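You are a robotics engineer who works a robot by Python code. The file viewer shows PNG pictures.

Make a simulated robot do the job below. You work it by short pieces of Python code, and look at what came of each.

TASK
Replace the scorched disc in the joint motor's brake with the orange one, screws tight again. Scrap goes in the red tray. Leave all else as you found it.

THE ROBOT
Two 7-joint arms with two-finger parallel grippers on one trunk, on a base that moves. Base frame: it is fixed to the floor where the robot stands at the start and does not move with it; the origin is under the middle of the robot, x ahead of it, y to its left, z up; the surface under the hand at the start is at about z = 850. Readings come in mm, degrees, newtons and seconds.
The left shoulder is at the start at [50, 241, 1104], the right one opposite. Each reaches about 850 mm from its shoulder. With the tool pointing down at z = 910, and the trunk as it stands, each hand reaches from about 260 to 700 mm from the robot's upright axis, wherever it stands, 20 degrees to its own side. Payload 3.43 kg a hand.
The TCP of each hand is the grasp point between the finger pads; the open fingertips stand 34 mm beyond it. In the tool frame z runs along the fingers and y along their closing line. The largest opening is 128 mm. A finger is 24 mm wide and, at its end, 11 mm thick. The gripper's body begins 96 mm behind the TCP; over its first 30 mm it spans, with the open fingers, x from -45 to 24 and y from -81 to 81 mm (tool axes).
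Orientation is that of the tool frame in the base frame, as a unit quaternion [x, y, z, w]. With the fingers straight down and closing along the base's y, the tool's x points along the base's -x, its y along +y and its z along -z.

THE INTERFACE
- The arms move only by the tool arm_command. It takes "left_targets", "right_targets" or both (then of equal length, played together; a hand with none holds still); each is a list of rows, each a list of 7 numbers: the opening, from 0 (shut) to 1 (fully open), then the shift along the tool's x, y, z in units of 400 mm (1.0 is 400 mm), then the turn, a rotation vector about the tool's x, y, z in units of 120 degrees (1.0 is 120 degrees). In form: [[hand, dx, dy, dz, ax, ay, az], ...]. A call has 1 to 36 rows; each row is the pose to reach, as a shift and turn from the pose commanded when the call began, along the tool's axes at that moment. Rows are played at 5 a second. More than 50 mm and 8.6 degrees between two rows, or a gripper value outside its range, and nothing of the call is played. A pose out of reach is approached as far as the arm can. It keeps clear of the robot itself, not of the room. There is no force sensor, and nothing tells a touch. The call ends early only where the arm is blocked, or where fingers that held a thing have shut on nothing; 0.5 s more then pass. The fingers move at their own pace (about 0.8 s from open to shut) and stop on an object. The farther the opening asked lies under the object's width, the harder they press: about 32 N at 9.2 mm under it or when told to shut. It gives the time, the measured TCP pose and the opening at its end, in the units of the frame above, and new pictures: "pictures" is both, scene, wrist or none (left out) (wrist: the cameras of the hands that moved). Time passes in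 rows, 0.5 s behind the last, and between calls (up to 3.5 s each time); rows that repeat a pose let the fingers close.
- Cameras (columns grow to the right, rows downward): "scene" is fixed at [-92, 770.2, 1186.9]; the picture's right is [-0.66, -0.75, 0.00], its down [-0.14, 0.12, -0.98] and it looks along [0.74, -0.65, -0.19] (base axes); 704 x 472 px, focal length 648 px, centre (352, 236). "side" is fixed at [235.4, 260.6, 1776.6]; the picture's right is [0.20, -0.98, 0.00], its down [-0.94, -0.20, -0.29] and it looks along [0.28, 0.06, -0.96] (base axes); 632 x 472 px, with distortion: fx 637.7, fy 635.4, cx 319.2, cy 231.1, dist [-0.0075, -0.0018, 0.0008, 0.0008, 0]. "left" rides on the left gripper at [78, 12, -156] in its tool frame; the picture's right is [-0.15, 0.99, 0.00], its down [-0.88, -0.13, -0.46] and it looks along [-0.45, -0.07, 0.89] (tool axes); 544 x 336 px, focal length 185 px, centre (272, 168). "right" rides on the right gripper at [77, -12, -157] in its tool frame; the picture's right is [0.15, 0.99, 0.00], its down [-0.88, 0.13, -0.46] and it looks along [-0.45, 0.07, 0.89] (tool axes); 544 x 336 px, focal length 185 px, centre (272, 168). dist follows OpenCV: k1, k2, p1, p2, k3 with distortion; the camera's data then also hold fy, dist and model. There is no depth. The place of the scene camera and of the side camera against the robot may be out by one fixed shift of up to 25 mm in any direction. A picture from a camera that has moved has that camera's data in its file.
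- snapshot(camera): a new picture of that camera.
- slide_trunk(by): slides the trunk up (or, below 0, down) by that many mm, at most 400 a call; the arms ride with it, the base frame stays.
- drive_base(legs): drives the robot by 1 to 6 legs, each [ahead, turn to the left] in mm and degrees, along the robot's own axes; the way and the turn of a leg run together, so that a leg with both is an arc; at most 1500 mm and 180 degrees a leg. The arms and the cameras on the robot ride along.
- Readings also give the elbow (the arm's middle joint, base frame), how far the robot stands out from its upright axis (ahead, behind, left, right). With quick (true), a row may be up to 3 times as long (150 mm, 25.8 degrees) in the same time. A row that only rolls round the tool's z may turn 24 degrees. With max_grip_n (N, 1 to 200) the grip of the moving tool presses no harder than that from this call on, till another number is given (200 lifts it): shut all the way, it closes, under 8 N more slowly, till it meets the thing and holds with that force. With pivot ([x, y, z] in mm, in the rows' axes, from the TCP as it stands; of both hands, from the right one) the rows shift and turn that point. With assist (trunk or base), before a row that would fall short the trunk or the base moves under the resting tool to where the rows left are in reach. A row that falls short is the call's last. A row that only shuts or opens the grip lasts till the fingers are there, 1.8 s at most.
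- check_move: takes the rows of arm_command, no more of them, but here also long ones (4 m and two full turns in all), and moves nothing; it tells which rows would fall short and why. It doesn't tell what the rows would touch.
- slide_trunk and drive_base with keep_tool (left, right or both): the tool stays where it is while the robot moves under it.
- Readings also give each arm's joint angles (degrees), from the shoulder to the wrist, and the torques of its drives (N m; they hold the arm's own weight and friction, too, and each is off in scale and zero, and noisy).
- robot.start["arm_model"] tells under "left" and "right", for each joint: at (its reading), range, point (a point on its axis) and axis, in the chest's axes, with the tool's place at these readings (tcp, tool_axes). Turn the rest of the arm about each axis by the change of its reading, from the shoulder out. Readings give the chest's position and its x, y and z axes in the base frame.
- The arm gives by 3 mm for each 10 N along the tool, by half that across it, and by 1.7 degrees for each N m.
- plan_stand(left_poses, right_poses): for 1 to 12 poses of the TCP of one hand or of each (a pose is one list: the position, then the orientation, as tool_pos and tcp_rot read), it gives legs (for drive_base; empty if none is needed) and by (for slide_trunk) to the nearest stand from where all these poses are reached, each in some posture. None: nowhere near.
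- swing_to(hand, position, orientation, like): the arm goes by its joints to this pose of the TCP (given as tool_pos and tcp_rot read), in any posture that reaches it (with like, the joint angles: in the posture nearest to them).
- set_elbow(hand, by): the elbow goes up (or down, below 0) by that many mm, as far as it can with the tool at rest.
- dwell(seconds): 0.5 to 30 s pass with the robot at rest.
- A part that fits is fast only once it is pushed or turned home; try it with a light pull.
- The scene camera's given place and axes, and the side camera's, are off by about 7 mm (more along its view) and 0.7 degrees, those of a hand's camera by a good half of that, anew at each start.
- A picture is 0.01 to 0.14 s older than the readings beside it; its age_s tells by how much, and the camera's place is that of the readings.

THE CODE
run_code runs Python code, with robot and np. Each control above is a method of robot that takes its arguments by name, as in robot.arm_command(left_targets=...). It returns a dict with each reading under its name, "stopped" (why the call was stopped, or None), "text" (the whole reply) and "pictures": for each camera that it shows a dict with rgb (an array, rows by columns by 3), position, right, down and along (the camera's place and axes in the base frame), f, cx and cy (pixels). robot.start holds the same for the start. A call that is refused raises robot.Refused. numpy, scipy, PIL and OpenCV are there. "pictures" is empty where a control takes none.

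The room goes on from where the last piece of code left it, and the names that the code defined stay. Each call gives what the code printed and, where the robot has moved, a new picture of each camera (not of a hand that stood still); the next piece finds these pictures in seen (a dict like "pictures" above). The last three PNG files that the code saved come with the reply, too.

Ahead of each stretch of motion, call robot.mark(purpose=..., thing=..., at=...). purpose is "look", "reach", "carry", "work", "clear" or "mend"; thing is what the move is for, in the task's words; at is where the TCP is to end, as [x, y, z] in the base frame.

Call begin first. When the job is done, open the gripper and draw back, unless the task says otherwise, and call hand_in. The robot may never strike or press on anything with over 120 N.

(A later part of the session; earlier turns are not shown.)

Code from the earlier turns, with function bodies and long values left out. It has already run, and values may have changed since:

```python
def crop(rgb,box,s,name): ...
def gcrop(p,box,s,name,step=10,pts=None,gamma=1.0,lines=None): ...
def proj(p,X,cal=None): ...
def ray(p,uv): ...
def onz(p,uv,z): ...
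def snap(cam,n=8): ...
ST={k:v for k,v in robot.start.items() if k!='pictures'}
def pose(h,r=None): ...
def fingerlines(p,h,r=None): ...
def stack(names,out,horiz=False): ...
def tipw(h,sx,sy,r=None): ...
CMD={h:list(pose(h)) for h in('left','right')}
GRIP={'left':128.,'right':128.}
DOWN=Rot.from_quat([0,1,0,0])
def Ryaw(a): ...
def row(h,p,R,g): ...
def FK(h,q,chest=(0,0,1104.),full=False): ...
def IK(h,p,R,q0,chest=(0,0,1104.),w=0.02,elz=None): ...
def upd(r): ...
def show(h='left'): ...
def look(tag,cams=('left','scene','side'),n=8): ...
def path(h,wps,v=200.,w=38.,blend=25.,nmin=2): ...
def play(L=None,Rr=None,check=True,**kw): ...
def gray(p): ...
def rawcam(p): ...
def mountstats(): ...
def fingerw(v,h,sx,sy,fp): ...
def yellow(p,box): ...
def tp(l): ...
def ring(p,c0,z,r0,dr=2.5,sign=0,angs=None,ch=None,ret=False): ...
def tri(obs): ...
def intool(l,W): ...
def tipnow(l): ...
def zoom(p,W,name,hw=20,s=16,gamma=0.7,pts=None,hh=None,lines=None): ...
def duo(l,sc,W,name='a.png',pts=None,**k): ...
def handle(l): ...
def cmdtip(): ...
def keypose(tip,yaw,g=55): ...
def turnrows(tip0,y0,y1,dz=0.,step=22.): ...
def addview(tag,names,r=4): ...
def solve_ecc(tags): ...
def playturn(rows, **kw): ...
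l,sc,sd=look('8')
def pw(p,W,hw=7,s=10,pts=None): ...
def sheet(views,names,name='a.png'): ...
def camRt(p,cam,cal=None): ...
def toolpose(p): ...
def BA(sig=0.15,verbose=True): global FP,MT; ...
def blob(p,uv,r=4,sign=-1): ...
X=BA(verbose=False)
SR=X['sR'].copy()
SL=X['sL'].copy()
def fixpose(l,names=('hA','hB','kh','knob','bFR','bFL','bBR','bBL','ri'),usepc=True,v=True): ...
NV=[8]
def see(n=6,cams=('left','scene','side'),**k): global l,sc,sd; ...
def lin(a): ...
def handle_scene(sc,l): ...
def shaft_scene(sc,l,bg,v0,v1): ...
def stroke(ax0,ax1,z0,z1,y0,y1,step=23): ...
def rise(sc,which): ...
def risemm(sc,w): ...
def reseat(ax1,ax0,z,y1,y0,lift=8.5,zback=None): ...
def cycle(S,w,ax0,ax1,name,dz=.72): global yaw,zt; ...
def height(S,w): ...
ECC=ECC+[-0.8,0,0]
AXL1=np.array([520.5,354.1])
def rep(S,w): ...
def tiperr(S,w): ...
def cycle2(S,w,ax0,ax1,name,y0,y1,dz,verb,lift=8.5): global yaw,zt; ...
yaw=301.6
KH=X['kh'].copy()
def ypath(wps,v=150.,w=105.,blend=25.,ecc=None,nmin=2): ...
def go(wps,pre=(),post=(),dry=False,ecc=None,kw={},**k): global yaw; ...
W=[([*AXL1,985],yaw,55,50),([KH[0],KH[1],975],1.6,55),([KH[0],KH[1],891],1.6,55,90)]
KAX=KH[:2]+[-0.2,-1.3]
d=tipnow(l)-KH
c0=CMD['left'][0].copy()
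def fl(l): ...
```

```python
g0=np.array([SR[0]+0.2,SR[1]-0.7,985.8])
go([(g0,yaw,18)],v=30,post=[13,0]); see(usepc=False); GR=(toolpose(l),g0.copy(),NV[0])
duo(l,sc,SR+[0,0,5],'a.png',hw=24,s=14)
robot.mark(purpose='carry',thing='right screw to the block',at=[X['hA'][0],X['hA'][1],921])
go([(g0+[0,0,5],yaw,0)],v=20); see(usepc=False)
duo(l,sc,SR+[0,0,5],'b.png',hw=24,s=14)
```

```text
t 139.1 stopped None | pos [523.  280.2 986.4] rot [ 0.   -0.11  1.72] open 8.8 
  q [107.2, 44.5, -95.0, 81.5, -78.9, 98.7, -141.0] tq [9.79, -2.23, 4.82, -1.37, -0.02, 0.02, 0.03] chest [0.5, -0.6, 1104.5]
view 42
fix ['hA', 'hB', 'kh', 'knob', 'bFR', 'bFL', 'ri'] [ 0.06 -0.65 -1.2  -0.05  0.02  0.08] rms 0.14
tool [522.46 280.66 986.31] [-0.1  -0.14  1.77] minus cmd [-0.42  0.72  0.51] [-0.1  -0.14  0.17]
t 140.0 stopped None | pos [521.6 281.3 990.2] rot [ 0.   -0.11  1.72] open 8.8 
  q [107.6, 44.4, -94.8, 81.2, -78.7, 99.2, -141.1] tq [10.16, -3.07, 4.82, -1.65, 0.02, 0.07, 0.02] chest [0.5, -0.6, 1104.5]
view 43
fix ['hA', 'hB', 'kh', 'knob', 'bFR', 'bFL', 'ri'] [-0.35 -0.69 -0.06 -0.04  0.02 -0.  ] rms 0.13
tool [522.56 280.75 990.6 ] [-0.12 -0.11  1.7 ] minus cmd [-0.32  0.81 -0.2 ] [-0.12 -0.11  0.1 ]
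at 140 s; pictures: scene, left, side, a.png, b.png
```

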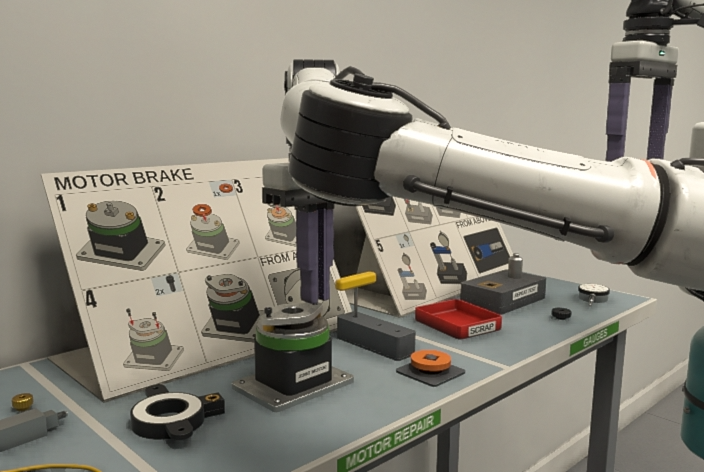

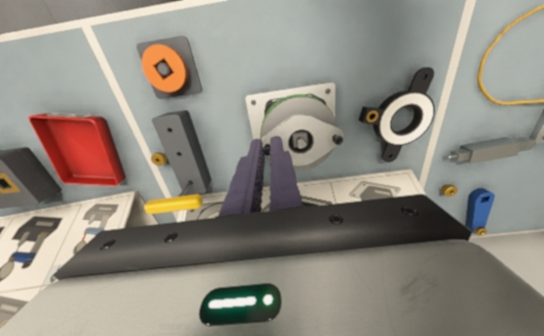

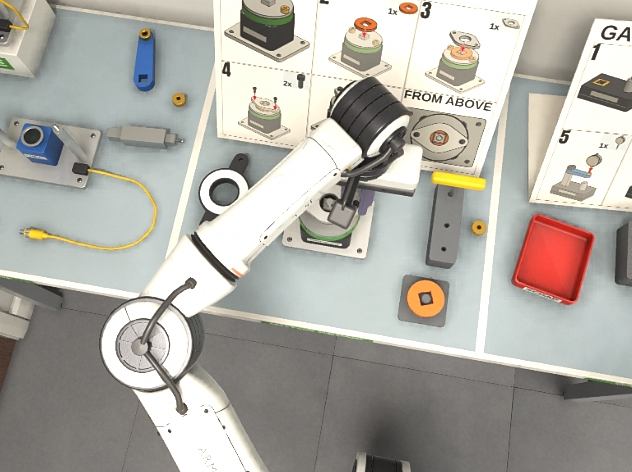

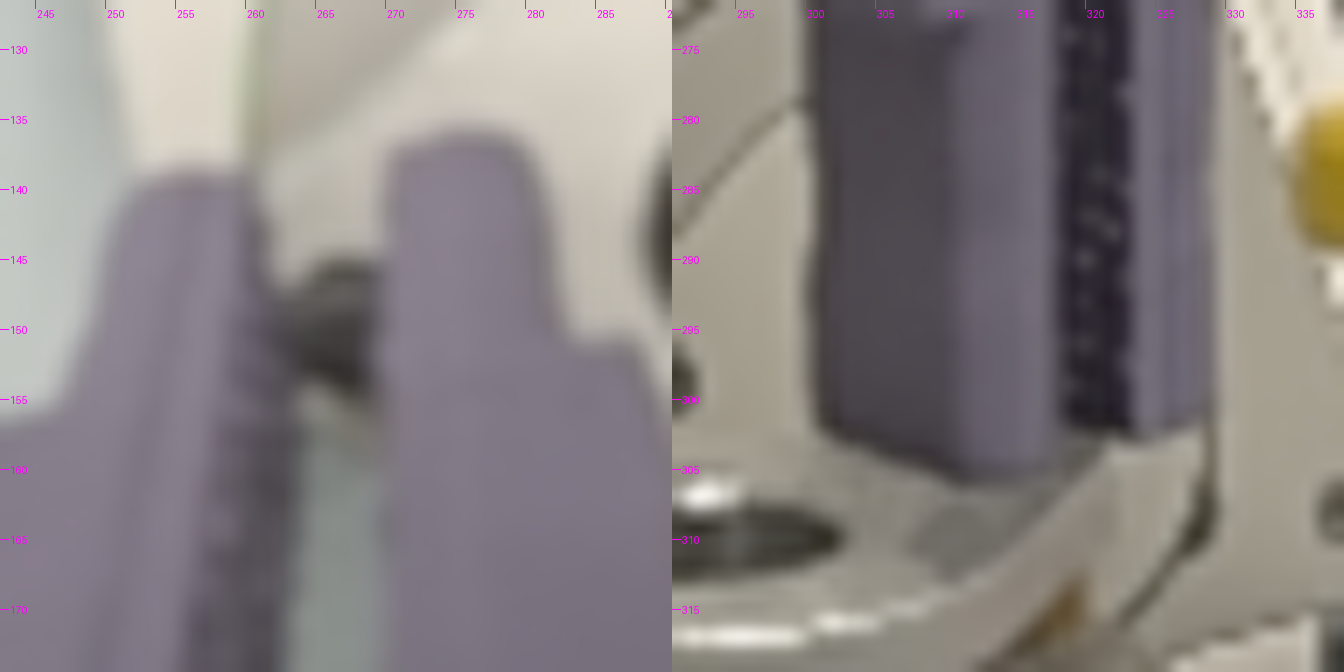

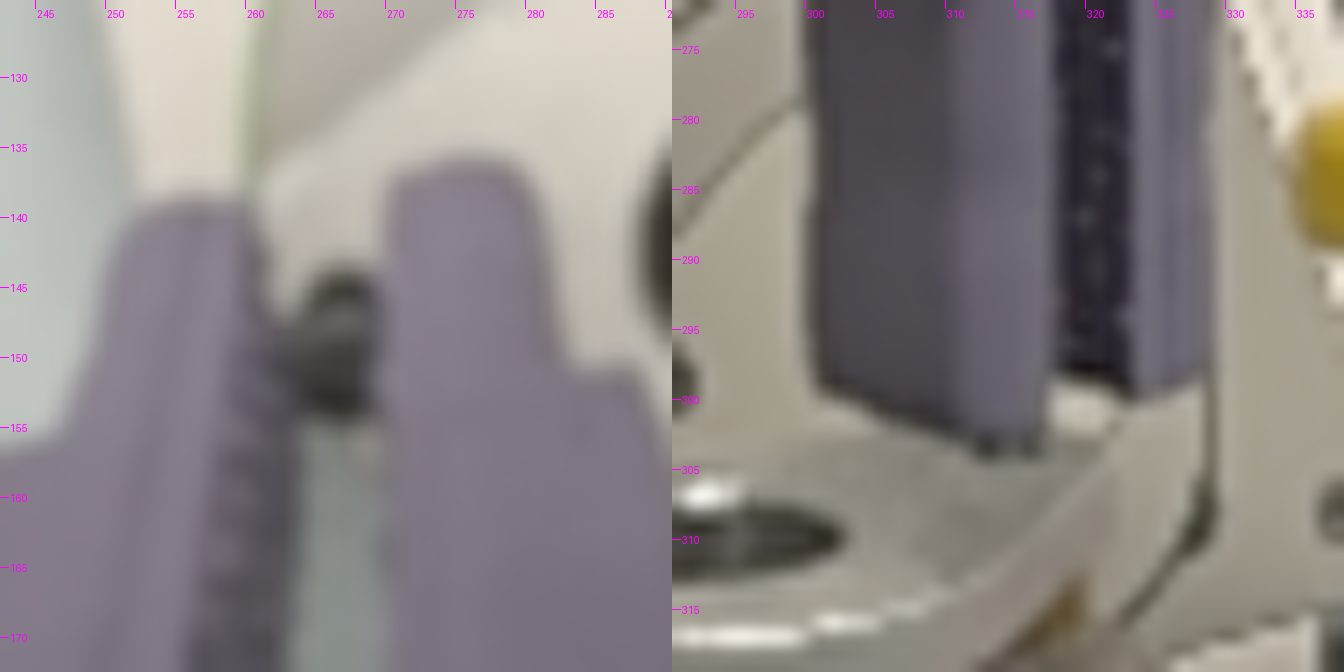

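```python
HA=X['hA'].copy(); HB=X['hB'].copy()
go([(g0+[0,0,40],yaw,0,70),([535,200,1015],yaw,0),([HA[0],HA[1],975],yaw,0),([HA[0],HA[1],940],yaw,0,80)],blend=20); see(usepc=False,names=('hB','knob','bFR','bBR'))
t,R=toolpose(l); ax=[t+R.apply([[0,0,34],[0,0,48]])]
duo(l,sc,HA,'a.png',hw=24,s=14,pts=[HA],lines=ax); zoom(sd,HA,'b.png',pts=[HA],lines=ax); duo(l,sc,HA,'c.png',hw=16,s=21,gamma=.6)
```

```text
t 142.8 stopped None | pos [543.3 143.3 939.3] rot [ 0.   -0.11  1.72] open 8.8 
  q [101.7, 25.5, -95.9, 75.0, -79.6, 91.8, -129.2] tq [11.09, -1.06, 4.61, -1.66, -0.05, 0.0, 0.03] chest [0.4, 0.3, 1106.4]
view 44
fix ['hB', 'knob'] [-0.88  0.12 -0.2  -0.    0.04 -0.07] rms 0.09
tool [544.55 143.14 940.  ] [-0.    0.01  1.75] minus cmd [ 1.02 -0.09  0.  ] [-0.    0.01  0.15]
at 143 s; pictures: scene, left, side, a.png, b.png, c.png
```

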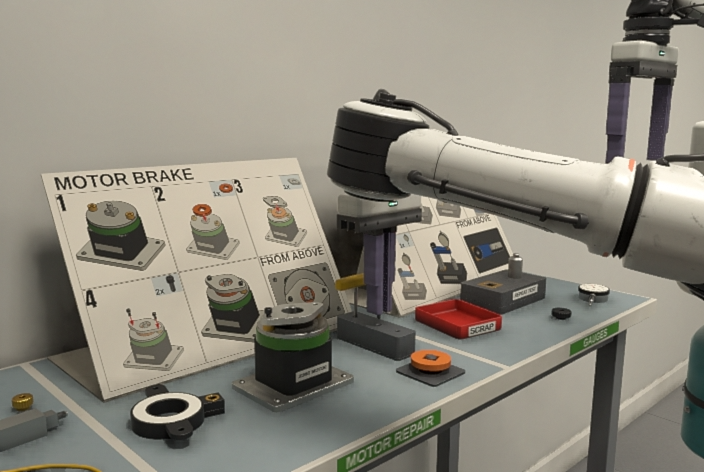

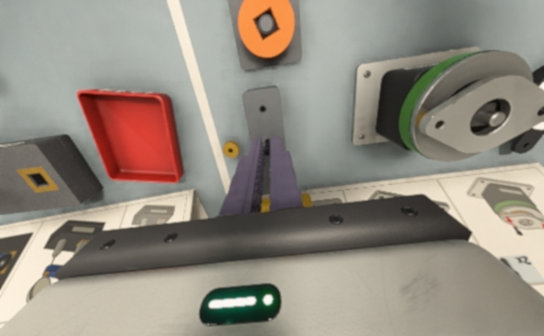

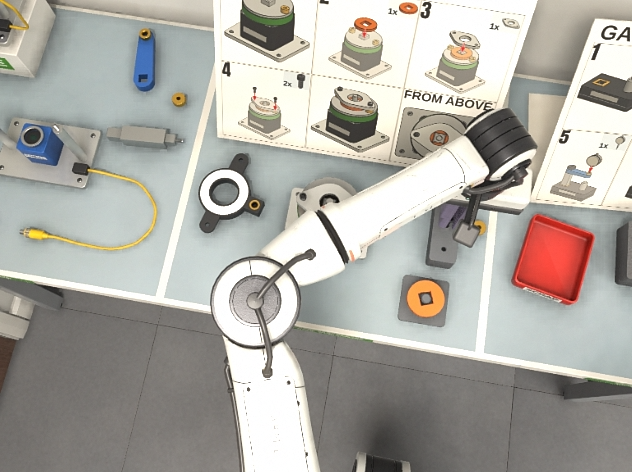

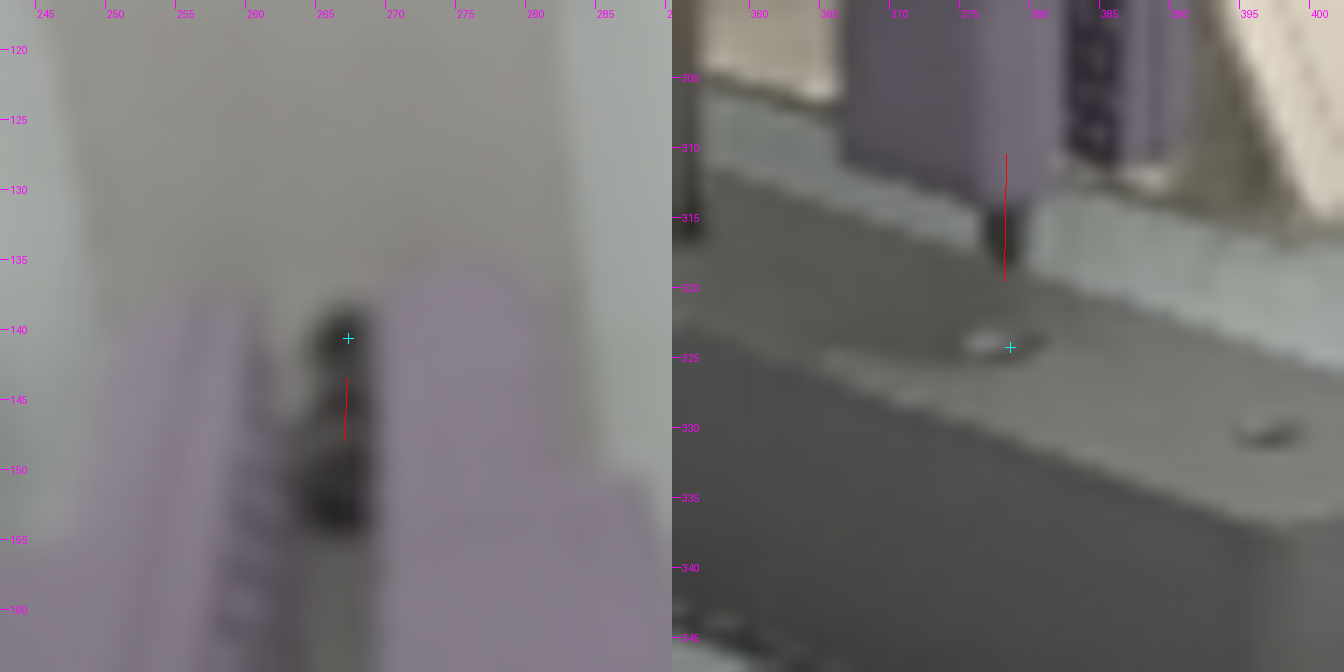

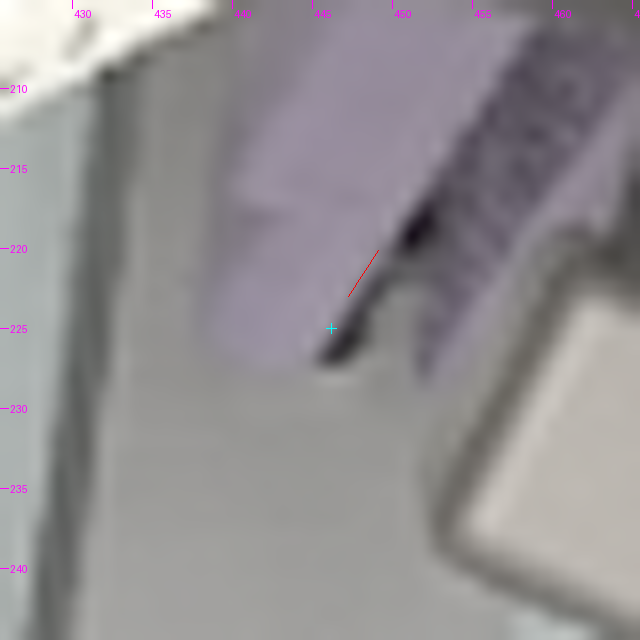

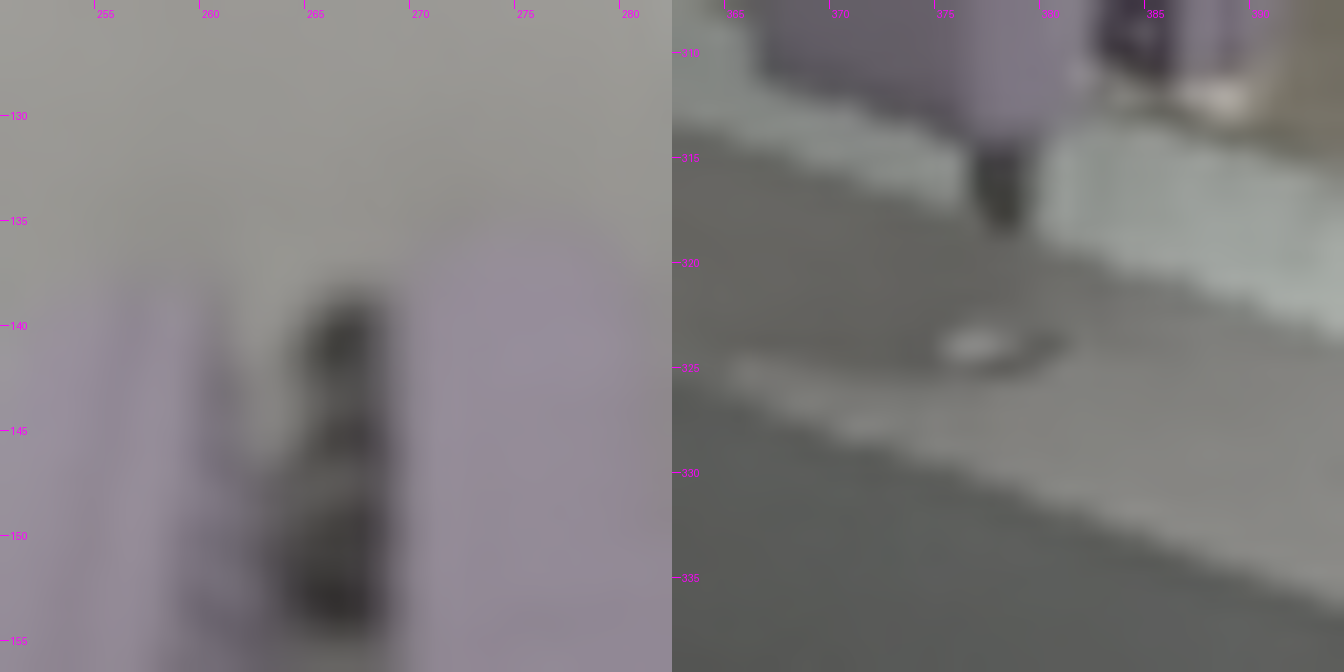

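```python
pA=np.array([HA[0]-0.8,HA[1],921.5])
go([(pA+[0,0,12],yaw,0),(pA+[0,0,5],yaw,0)],v=25,blend=2); see(usepc=False,names=('hB','knob','bFR','bBR'))
if toolpose(l)[0][2]-CMD['left'][0][2]<1.5:
    go([(pA,yaw,0)],v=20); see(usepc=False,names=('hB','knob','bFR','bBR'))
duo(l,sc,HA,'c.png',hw=16,s=21,gamma=.6)
```

```text
t 144.1 stopped None | pos [542.9 142.7 928.2] rot [ 0.   -0.11  1.72] open 8.8 
  q [100.6, 25.9, -96.3, 75.9, -80.4, 90.6, -128.8] tq [10.81, 0.32, 4.57, -1.11, -0.03, -0.05, 0.03] chest [0.4, 0.3, 1106.4]
view 45
fix ['hB', 'knob'] [ 0.47  0.63  0.22 -0.01 -0.   -0.06] rms 0.10
tool [543.3  143.54 927.08] [-0.03 -0.06  1.71] minus cmd [0.57 0.31 0.58] [-0.03 -0.06  0.11]
t 144.8 stopped None | pos [543.8 143.5 921.2] rot [ 0.   -0.11  1.72] open 8.8 
  q [100.1, 26.0, -96.5, 76.1, -80.7, 90.1, -128.7] tq [10.95, 0.14, 4.63, -1.02, -0.04, -0.02, 0.06] chest [0.4, 0.3, 1106.4]
view 46
fix ['hB', 'knob'] [-0.2  -1.03 -0.18 -0.01  0.03 -0.08] rms 0.14
tool [543.52 143.46 922.52] [-0.05 -0.13  1.7 ] minus cmd [0.79 0.23 1.02] [-0.04 -0.13  0.1 ]
at 145 s; pictures: scene, left, side, c.png
```

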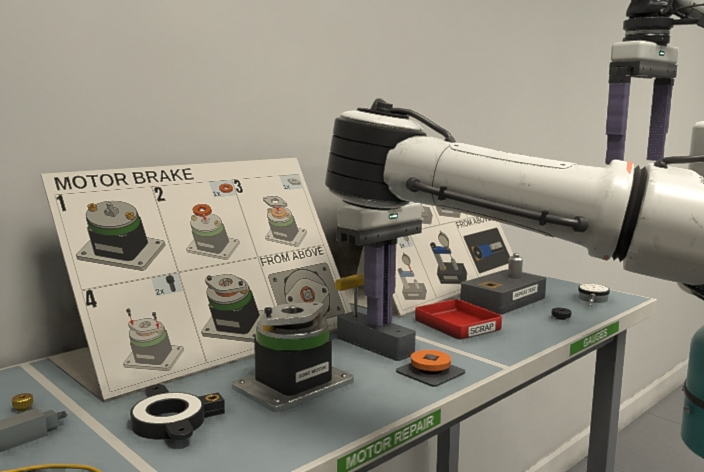

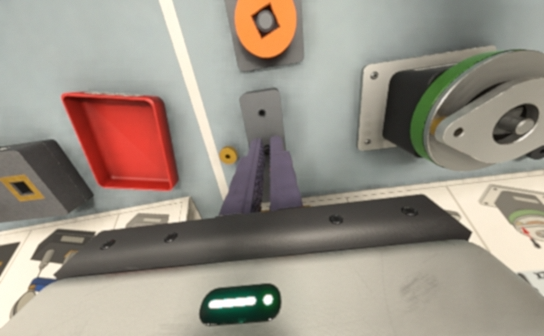

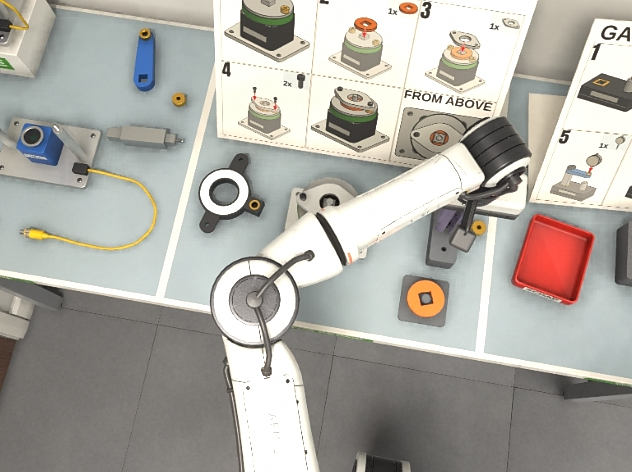

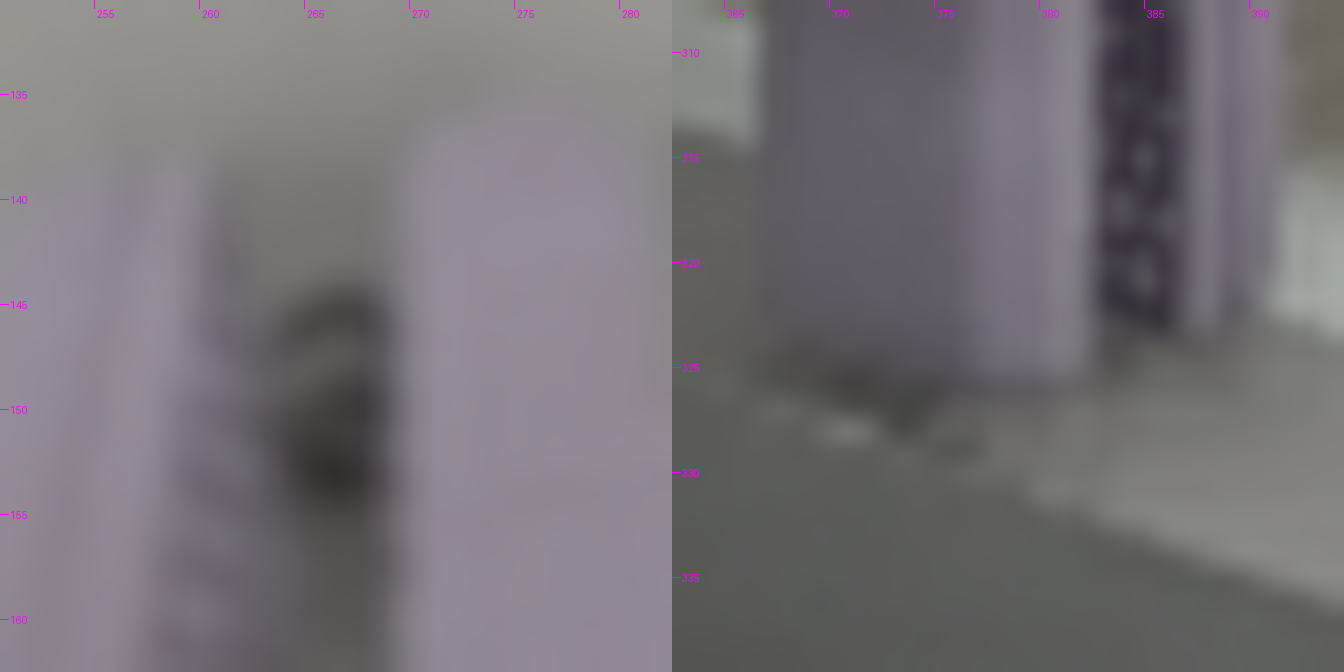

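```python
robot.mark(purpose='clear',thing='right screw',at=(pA+[0,0,30]).tolist())
playturn([(pA,Ryaw(yaw),22)])
robot.mark(purpose='reach',thing='left screw',at=[SL[0],SL[1],986])
go([(pA+[0,0,50],yaw,22,100),([535,210,1012],yaw,22),([SL[0],SL[1],1012],yaw,22),([SL[0],SL[1],998],yaw,22,60)],blend=20)
see(usepc=False)
duo(l,sc,SL+[0,0,5],pts=[SL+[0,0,5]],lines=fl(l),hw=28,s=12); zoom(sc,HA,'t1.png',pts=[HA]); zoom(sd,HA,'t2.png',pts=[HA]); stack(['t1.png','t2.png'],'b.png',True); zoom(sd,X['pc'],'c.png',hw=45,hh=28,s=12,pts=[SR+[0,0,-5.4],SL+[0,0,5]])
```

```text
t 148.7 stopped None | pos [520.1 354.3 999.6] rot [ 0.   -0.11  1.72] open 22.2 
  q [108.2, 51.1, -94.3, 77.5, -80.9, 102.0, -151.4] tq [9.38, -4.13, 4.6, -0.65, -0.04, -0.03, 0.08] chest [0.5, 0.6, 1103.2]
view 47
fix ['hB', 'knob', 'bFR', 'bFL', 'ri'] [-0.17 -0.38  0.24 -0.25  0.    0.05] rms 0.09
tool [520.19 355.1  998.22] [-0.27 -0.07  1.8 ] minus cmd [-0.71  0.87  0.22] [-0.27 -0.07  0.2 ]
at 149 s; pictures: scene, left, side, a.png, b.png, c.png
```

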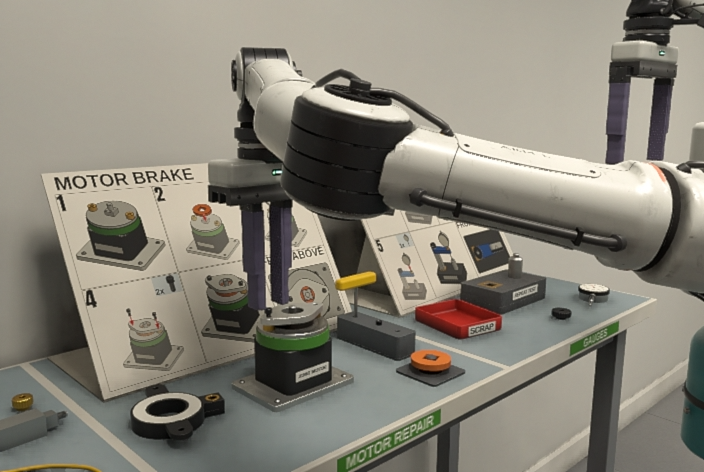

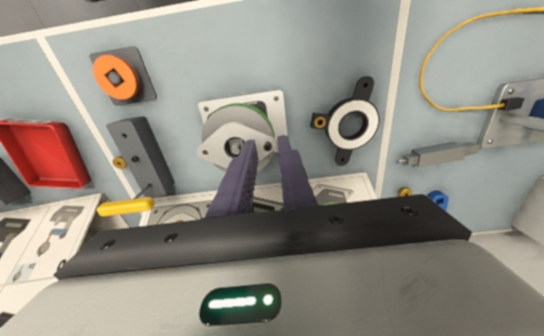

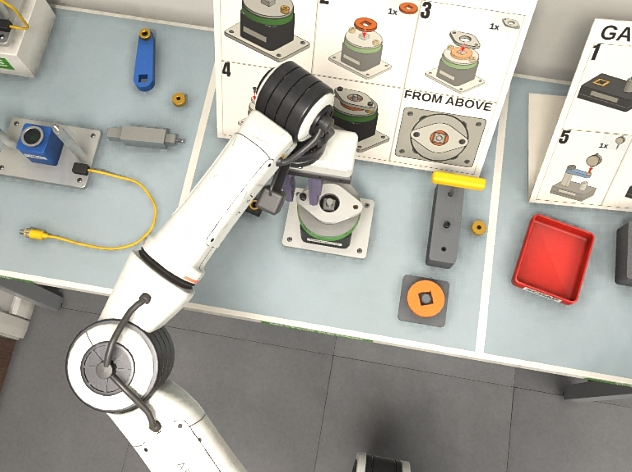

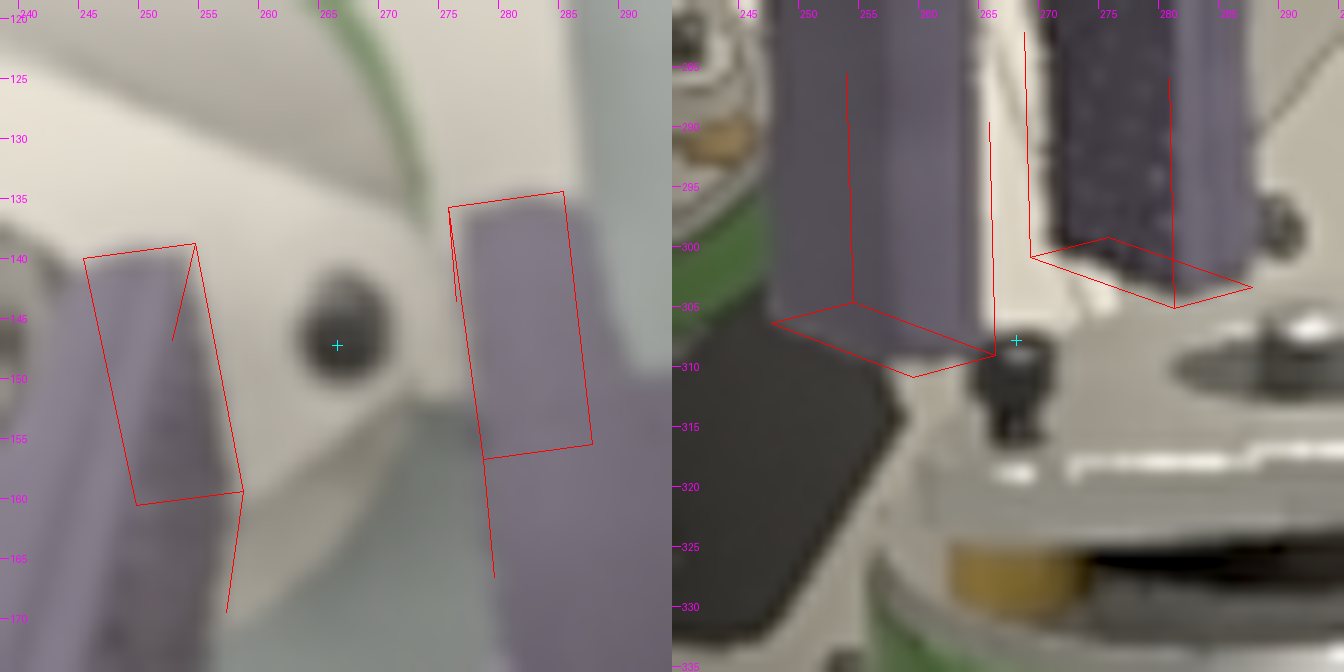

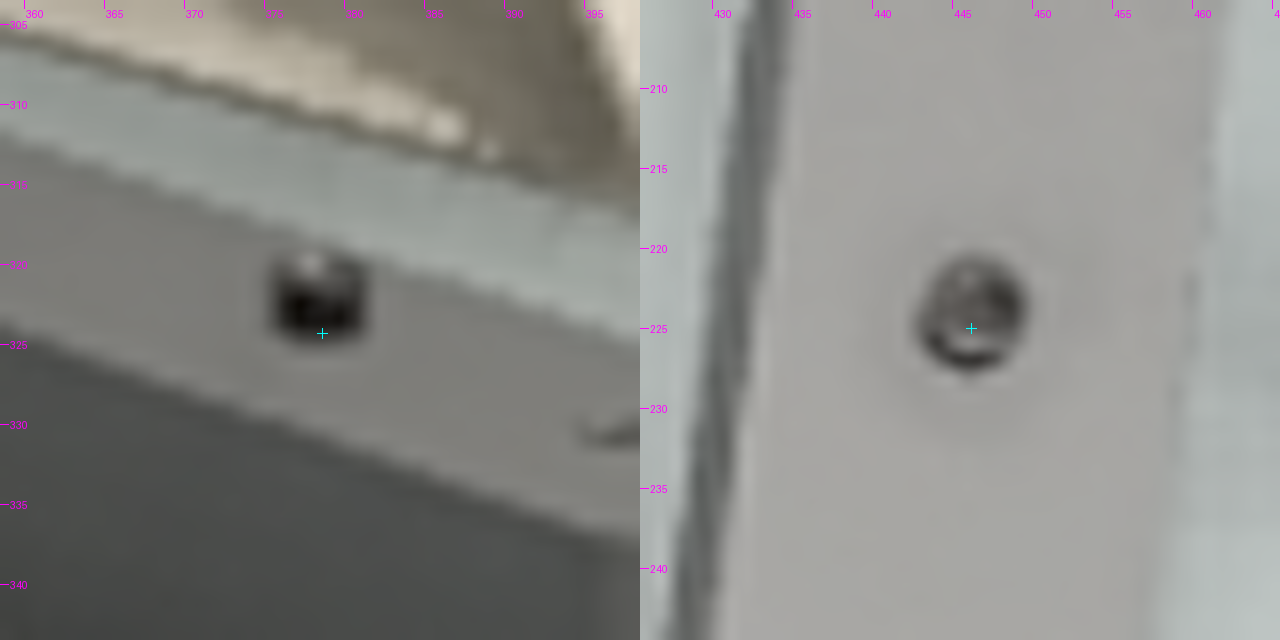

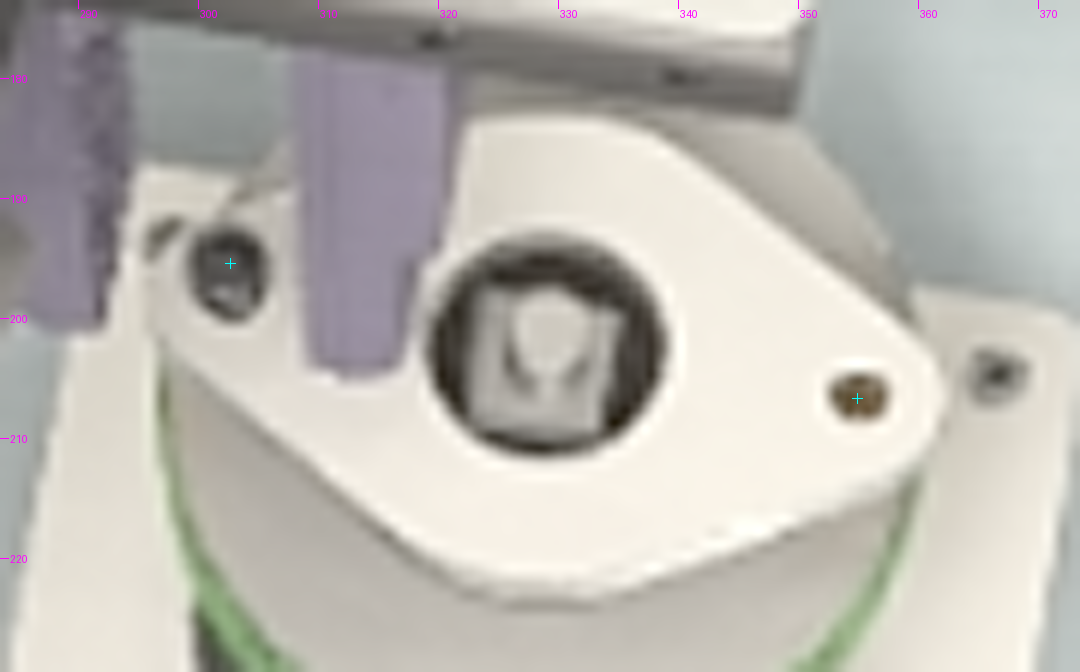

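```python
SIDE_PLATE_R=sd
g0=np.array([SL[0]+0.4,SL[1]-0.4,985.8])
go([(g0,yaw,17)],v=30,post=[13,0]); see(usepc=False); GL=(toolpose(l),g0.copy(),NV[0])
robot.mark(purpose='carry',thing='left screw to the block',at=[HB[0],HB[1],921])
go([(g0+[0,0,5],yaw,0)],v=20); see(usepc=False)
duo(l,sc,SL+[0,0,5],'b.png',hw=24,s=14)
if toolpose(l)[0][2]-GL[0][0][2]>3.4 and ST['left_opening']>7:
    go([(g0+[0,0,40],yaw,0,70),([510,200,1015],yaw,0),([HB[0]-.6,HB[1],975],yaw,0),([HB[0]-.6,HB[1],937],yaw,0,80)],blend=20); see(usepc=False,names=('knob','bFR','bBR'))
    t,R=toolpose(l); ax=[t+R.apply([[0,0,34],[0,0,46]])]
    duo(l,sc,HB,'a.png',hw=16,s=21,pts=[HB],lines=ax,gamma=.6); zoom(sd,HB,'t1.png',pts=[HB],lines=ax); zoom(sc,X['pc'],'t2.png',hw=40,s=8); stack(['t1.png','t2.png'],'c.png',True)
```

```text
t 151.0 stopped None | pos [522.5 355.7 985.8] rot [ 0.   -0.11  1.72] open 8.4 
  q [106.9, 51.3, -94.6, 78.0, -81.4, 100.6, -151.2] tq [9.55, -3.17, 4.67, -0.99, -0.02, 0.02, 0.03] chest [0.5, 0.5, 1103.2]
view 48
fix ['hB', 'kh', 'knob', 'bFR', 'bFL', 'ri'] [ 0.45 -0.67  0.68 -0.14 -0.02 -0.01] rms 0.16
tool [521.99 354.28 986.2 ] [-0.13 -0.05  1.73] minus cmd [0.7  0.45 0.4 ] [-0.13 -0.05  0.13]
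t 151.8 stopped None | pos [522.  355.1 990.5] rot [ 0.   -0.11  1.72] open 8.4 
  q [107.3, 51.1, -94.4, 77.7, -81.3, 101.1, -151.3] tq [9.83, -3.88, 4.72, -1.31, -0.01, 0.06, 0.02] chest [0.5, 0.5, 1103.2]
view 49
fix ['hB', 'kh', 'knob', 'bFR', 'bFL', 'ri'] [-0.48 -0.03  0.74 -0.04  0.09  0.02] rms 0.21
tool [521.96 354.49 990.52] [-0.13 -0.05  1.73] minus cmd [ 0.67  0.66 -0.28] [-0.13 -0.06  0.13]
t 155.2 stopped None | pos [505.6 141.4 937.2] rot [ 0.   -0.11  1.72] open 8.4 
  q [102.3, 30.3, -95.3, 86.8, -79.5, 91.4, -122.2] tq [10.25, -0.09, 4.68, -1.06, -0.05, -0.02, 0.08] chest [0.5, 0.6, 1103.2]
view 50
no landmarks
tool [506.41 142.89 937.51] [-0.16 -0.08  1.88] minus cmd [0.28 0.54 0.51] [-0.16 -0.09  0.28]
at 155 s; pictures: scene, left, side, b.png, a.png, c.png
```

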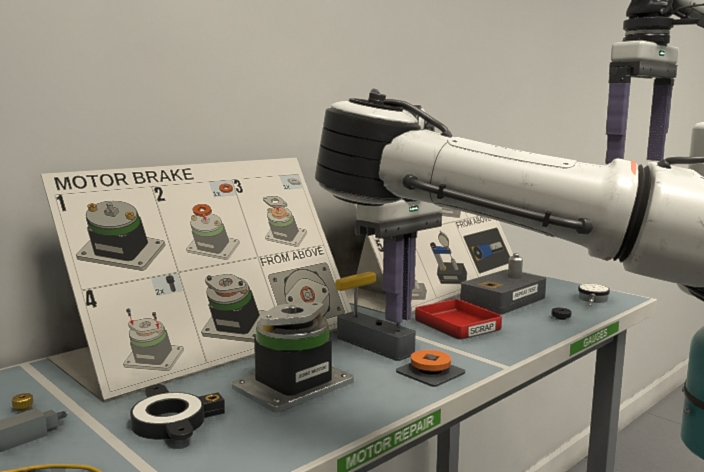

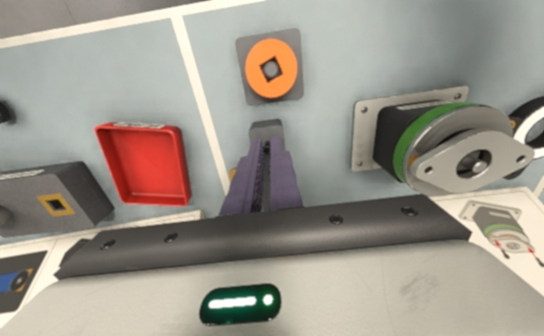

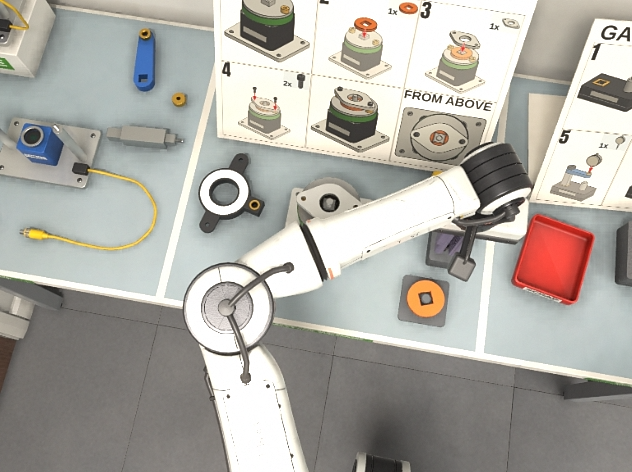

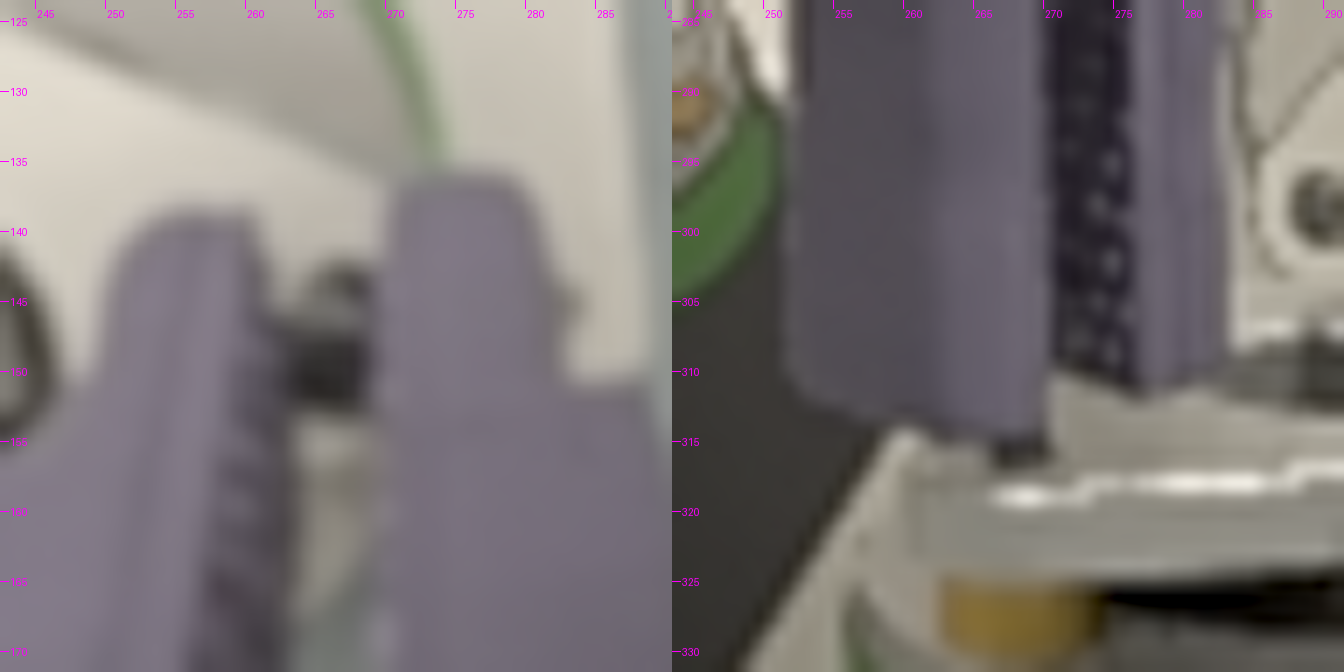

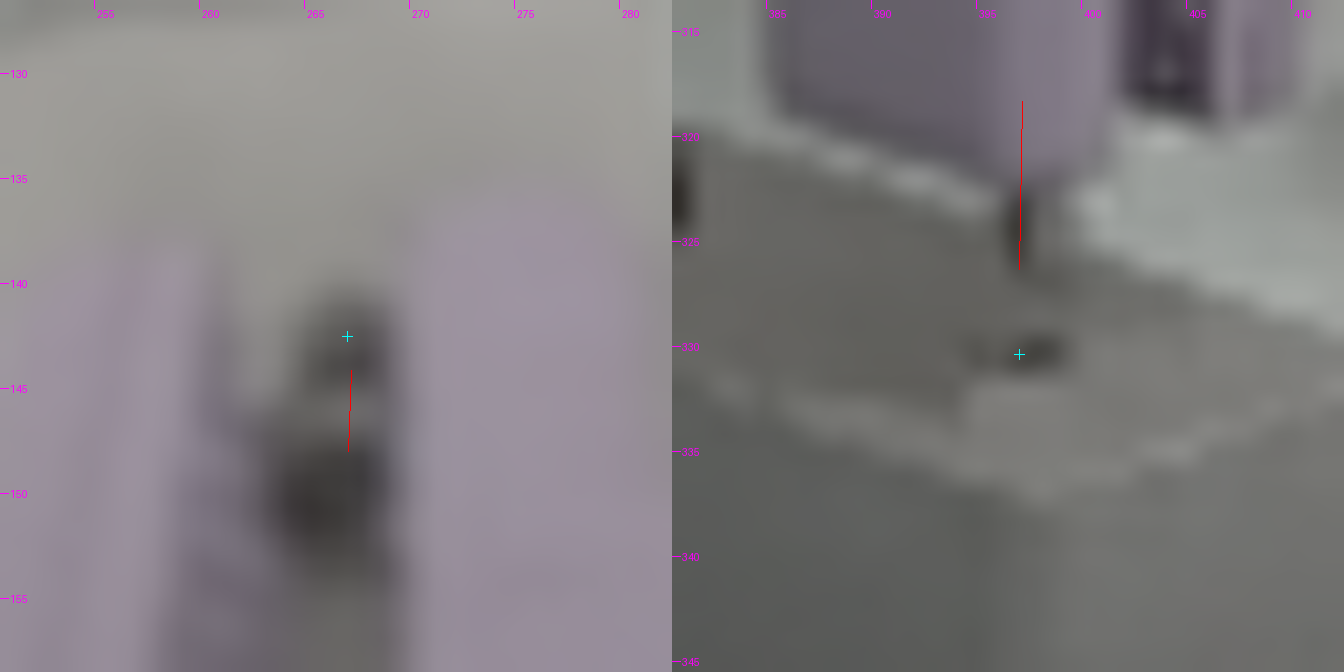

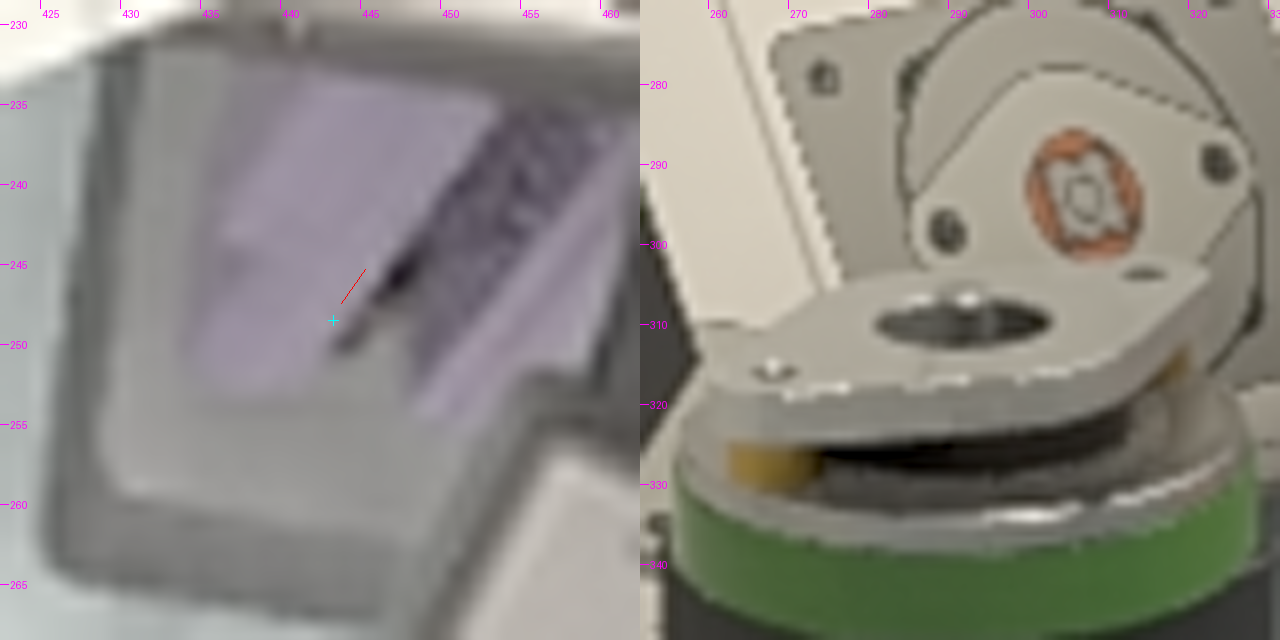

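```python
pB=np.array([HB[0]+0.9,HB[1],921.5])
go([(pB+[0,0,13],yaw,0),(pB+[0,0,5.5],yaw,0)],v=18,blend=1); see(usepc=False,names=('knob','bFR','bBR'))
duo(l,sc,HB,'a.png',hw=16,s=21,gamma=.6)
if (toolpose(l)[0][2]+ST['left_tool_pos'][2])/2-CMD['left'][0][2]<1.5:
    go([(pB,yaw,0)],v=20); see(usepc=False,names=('knob','bFR','bBR'))
duo(l,sc,HB,'c.png',hw=16,s=21,gamma=.6)
```

```text
t 156.4 stopped None | pos [507.4 142.9 928.2] rot [ 0.   -0.11  1.72] open 8.4 
  q [101.3, 30.3, -95.7, 86.6, -80.3, 90.5, -122.5] tq [10.13, -0.9, 4.76, -1.39, -0.11, 0.05, 0.07] chest [0.5, 0.4, 1103.2]
view 51
no landmarks
tool [509.75 142.29 928.12] [-0.01 -0.11  1.73] minus cmd [ 2.11 -0.06  1.12] [-0.01 -0.11  0.13]
t 157.4 stopped None | pos [507.2 142.1 921.6] rot [-0.11 -0.11  1.83] open 8.4 
  q [100.7, 30.3, -95.9, 86.8, -80.8, 90.0, -122.3] tq [10.19, 0.14, 4.95, -0.99, -0.01, -0.01, 0.01] chest [0.5, 0.5, 1103.2]
view 52
no landmarks
tool [507.57 142.01 920.98] [-0.02 -0.    1.77] minus cmd [-0.07 -0.34 -0.52] [-0.02 -0.    0.17]
at 157 s; pictures: scene, left, side, a.png, c.png
```

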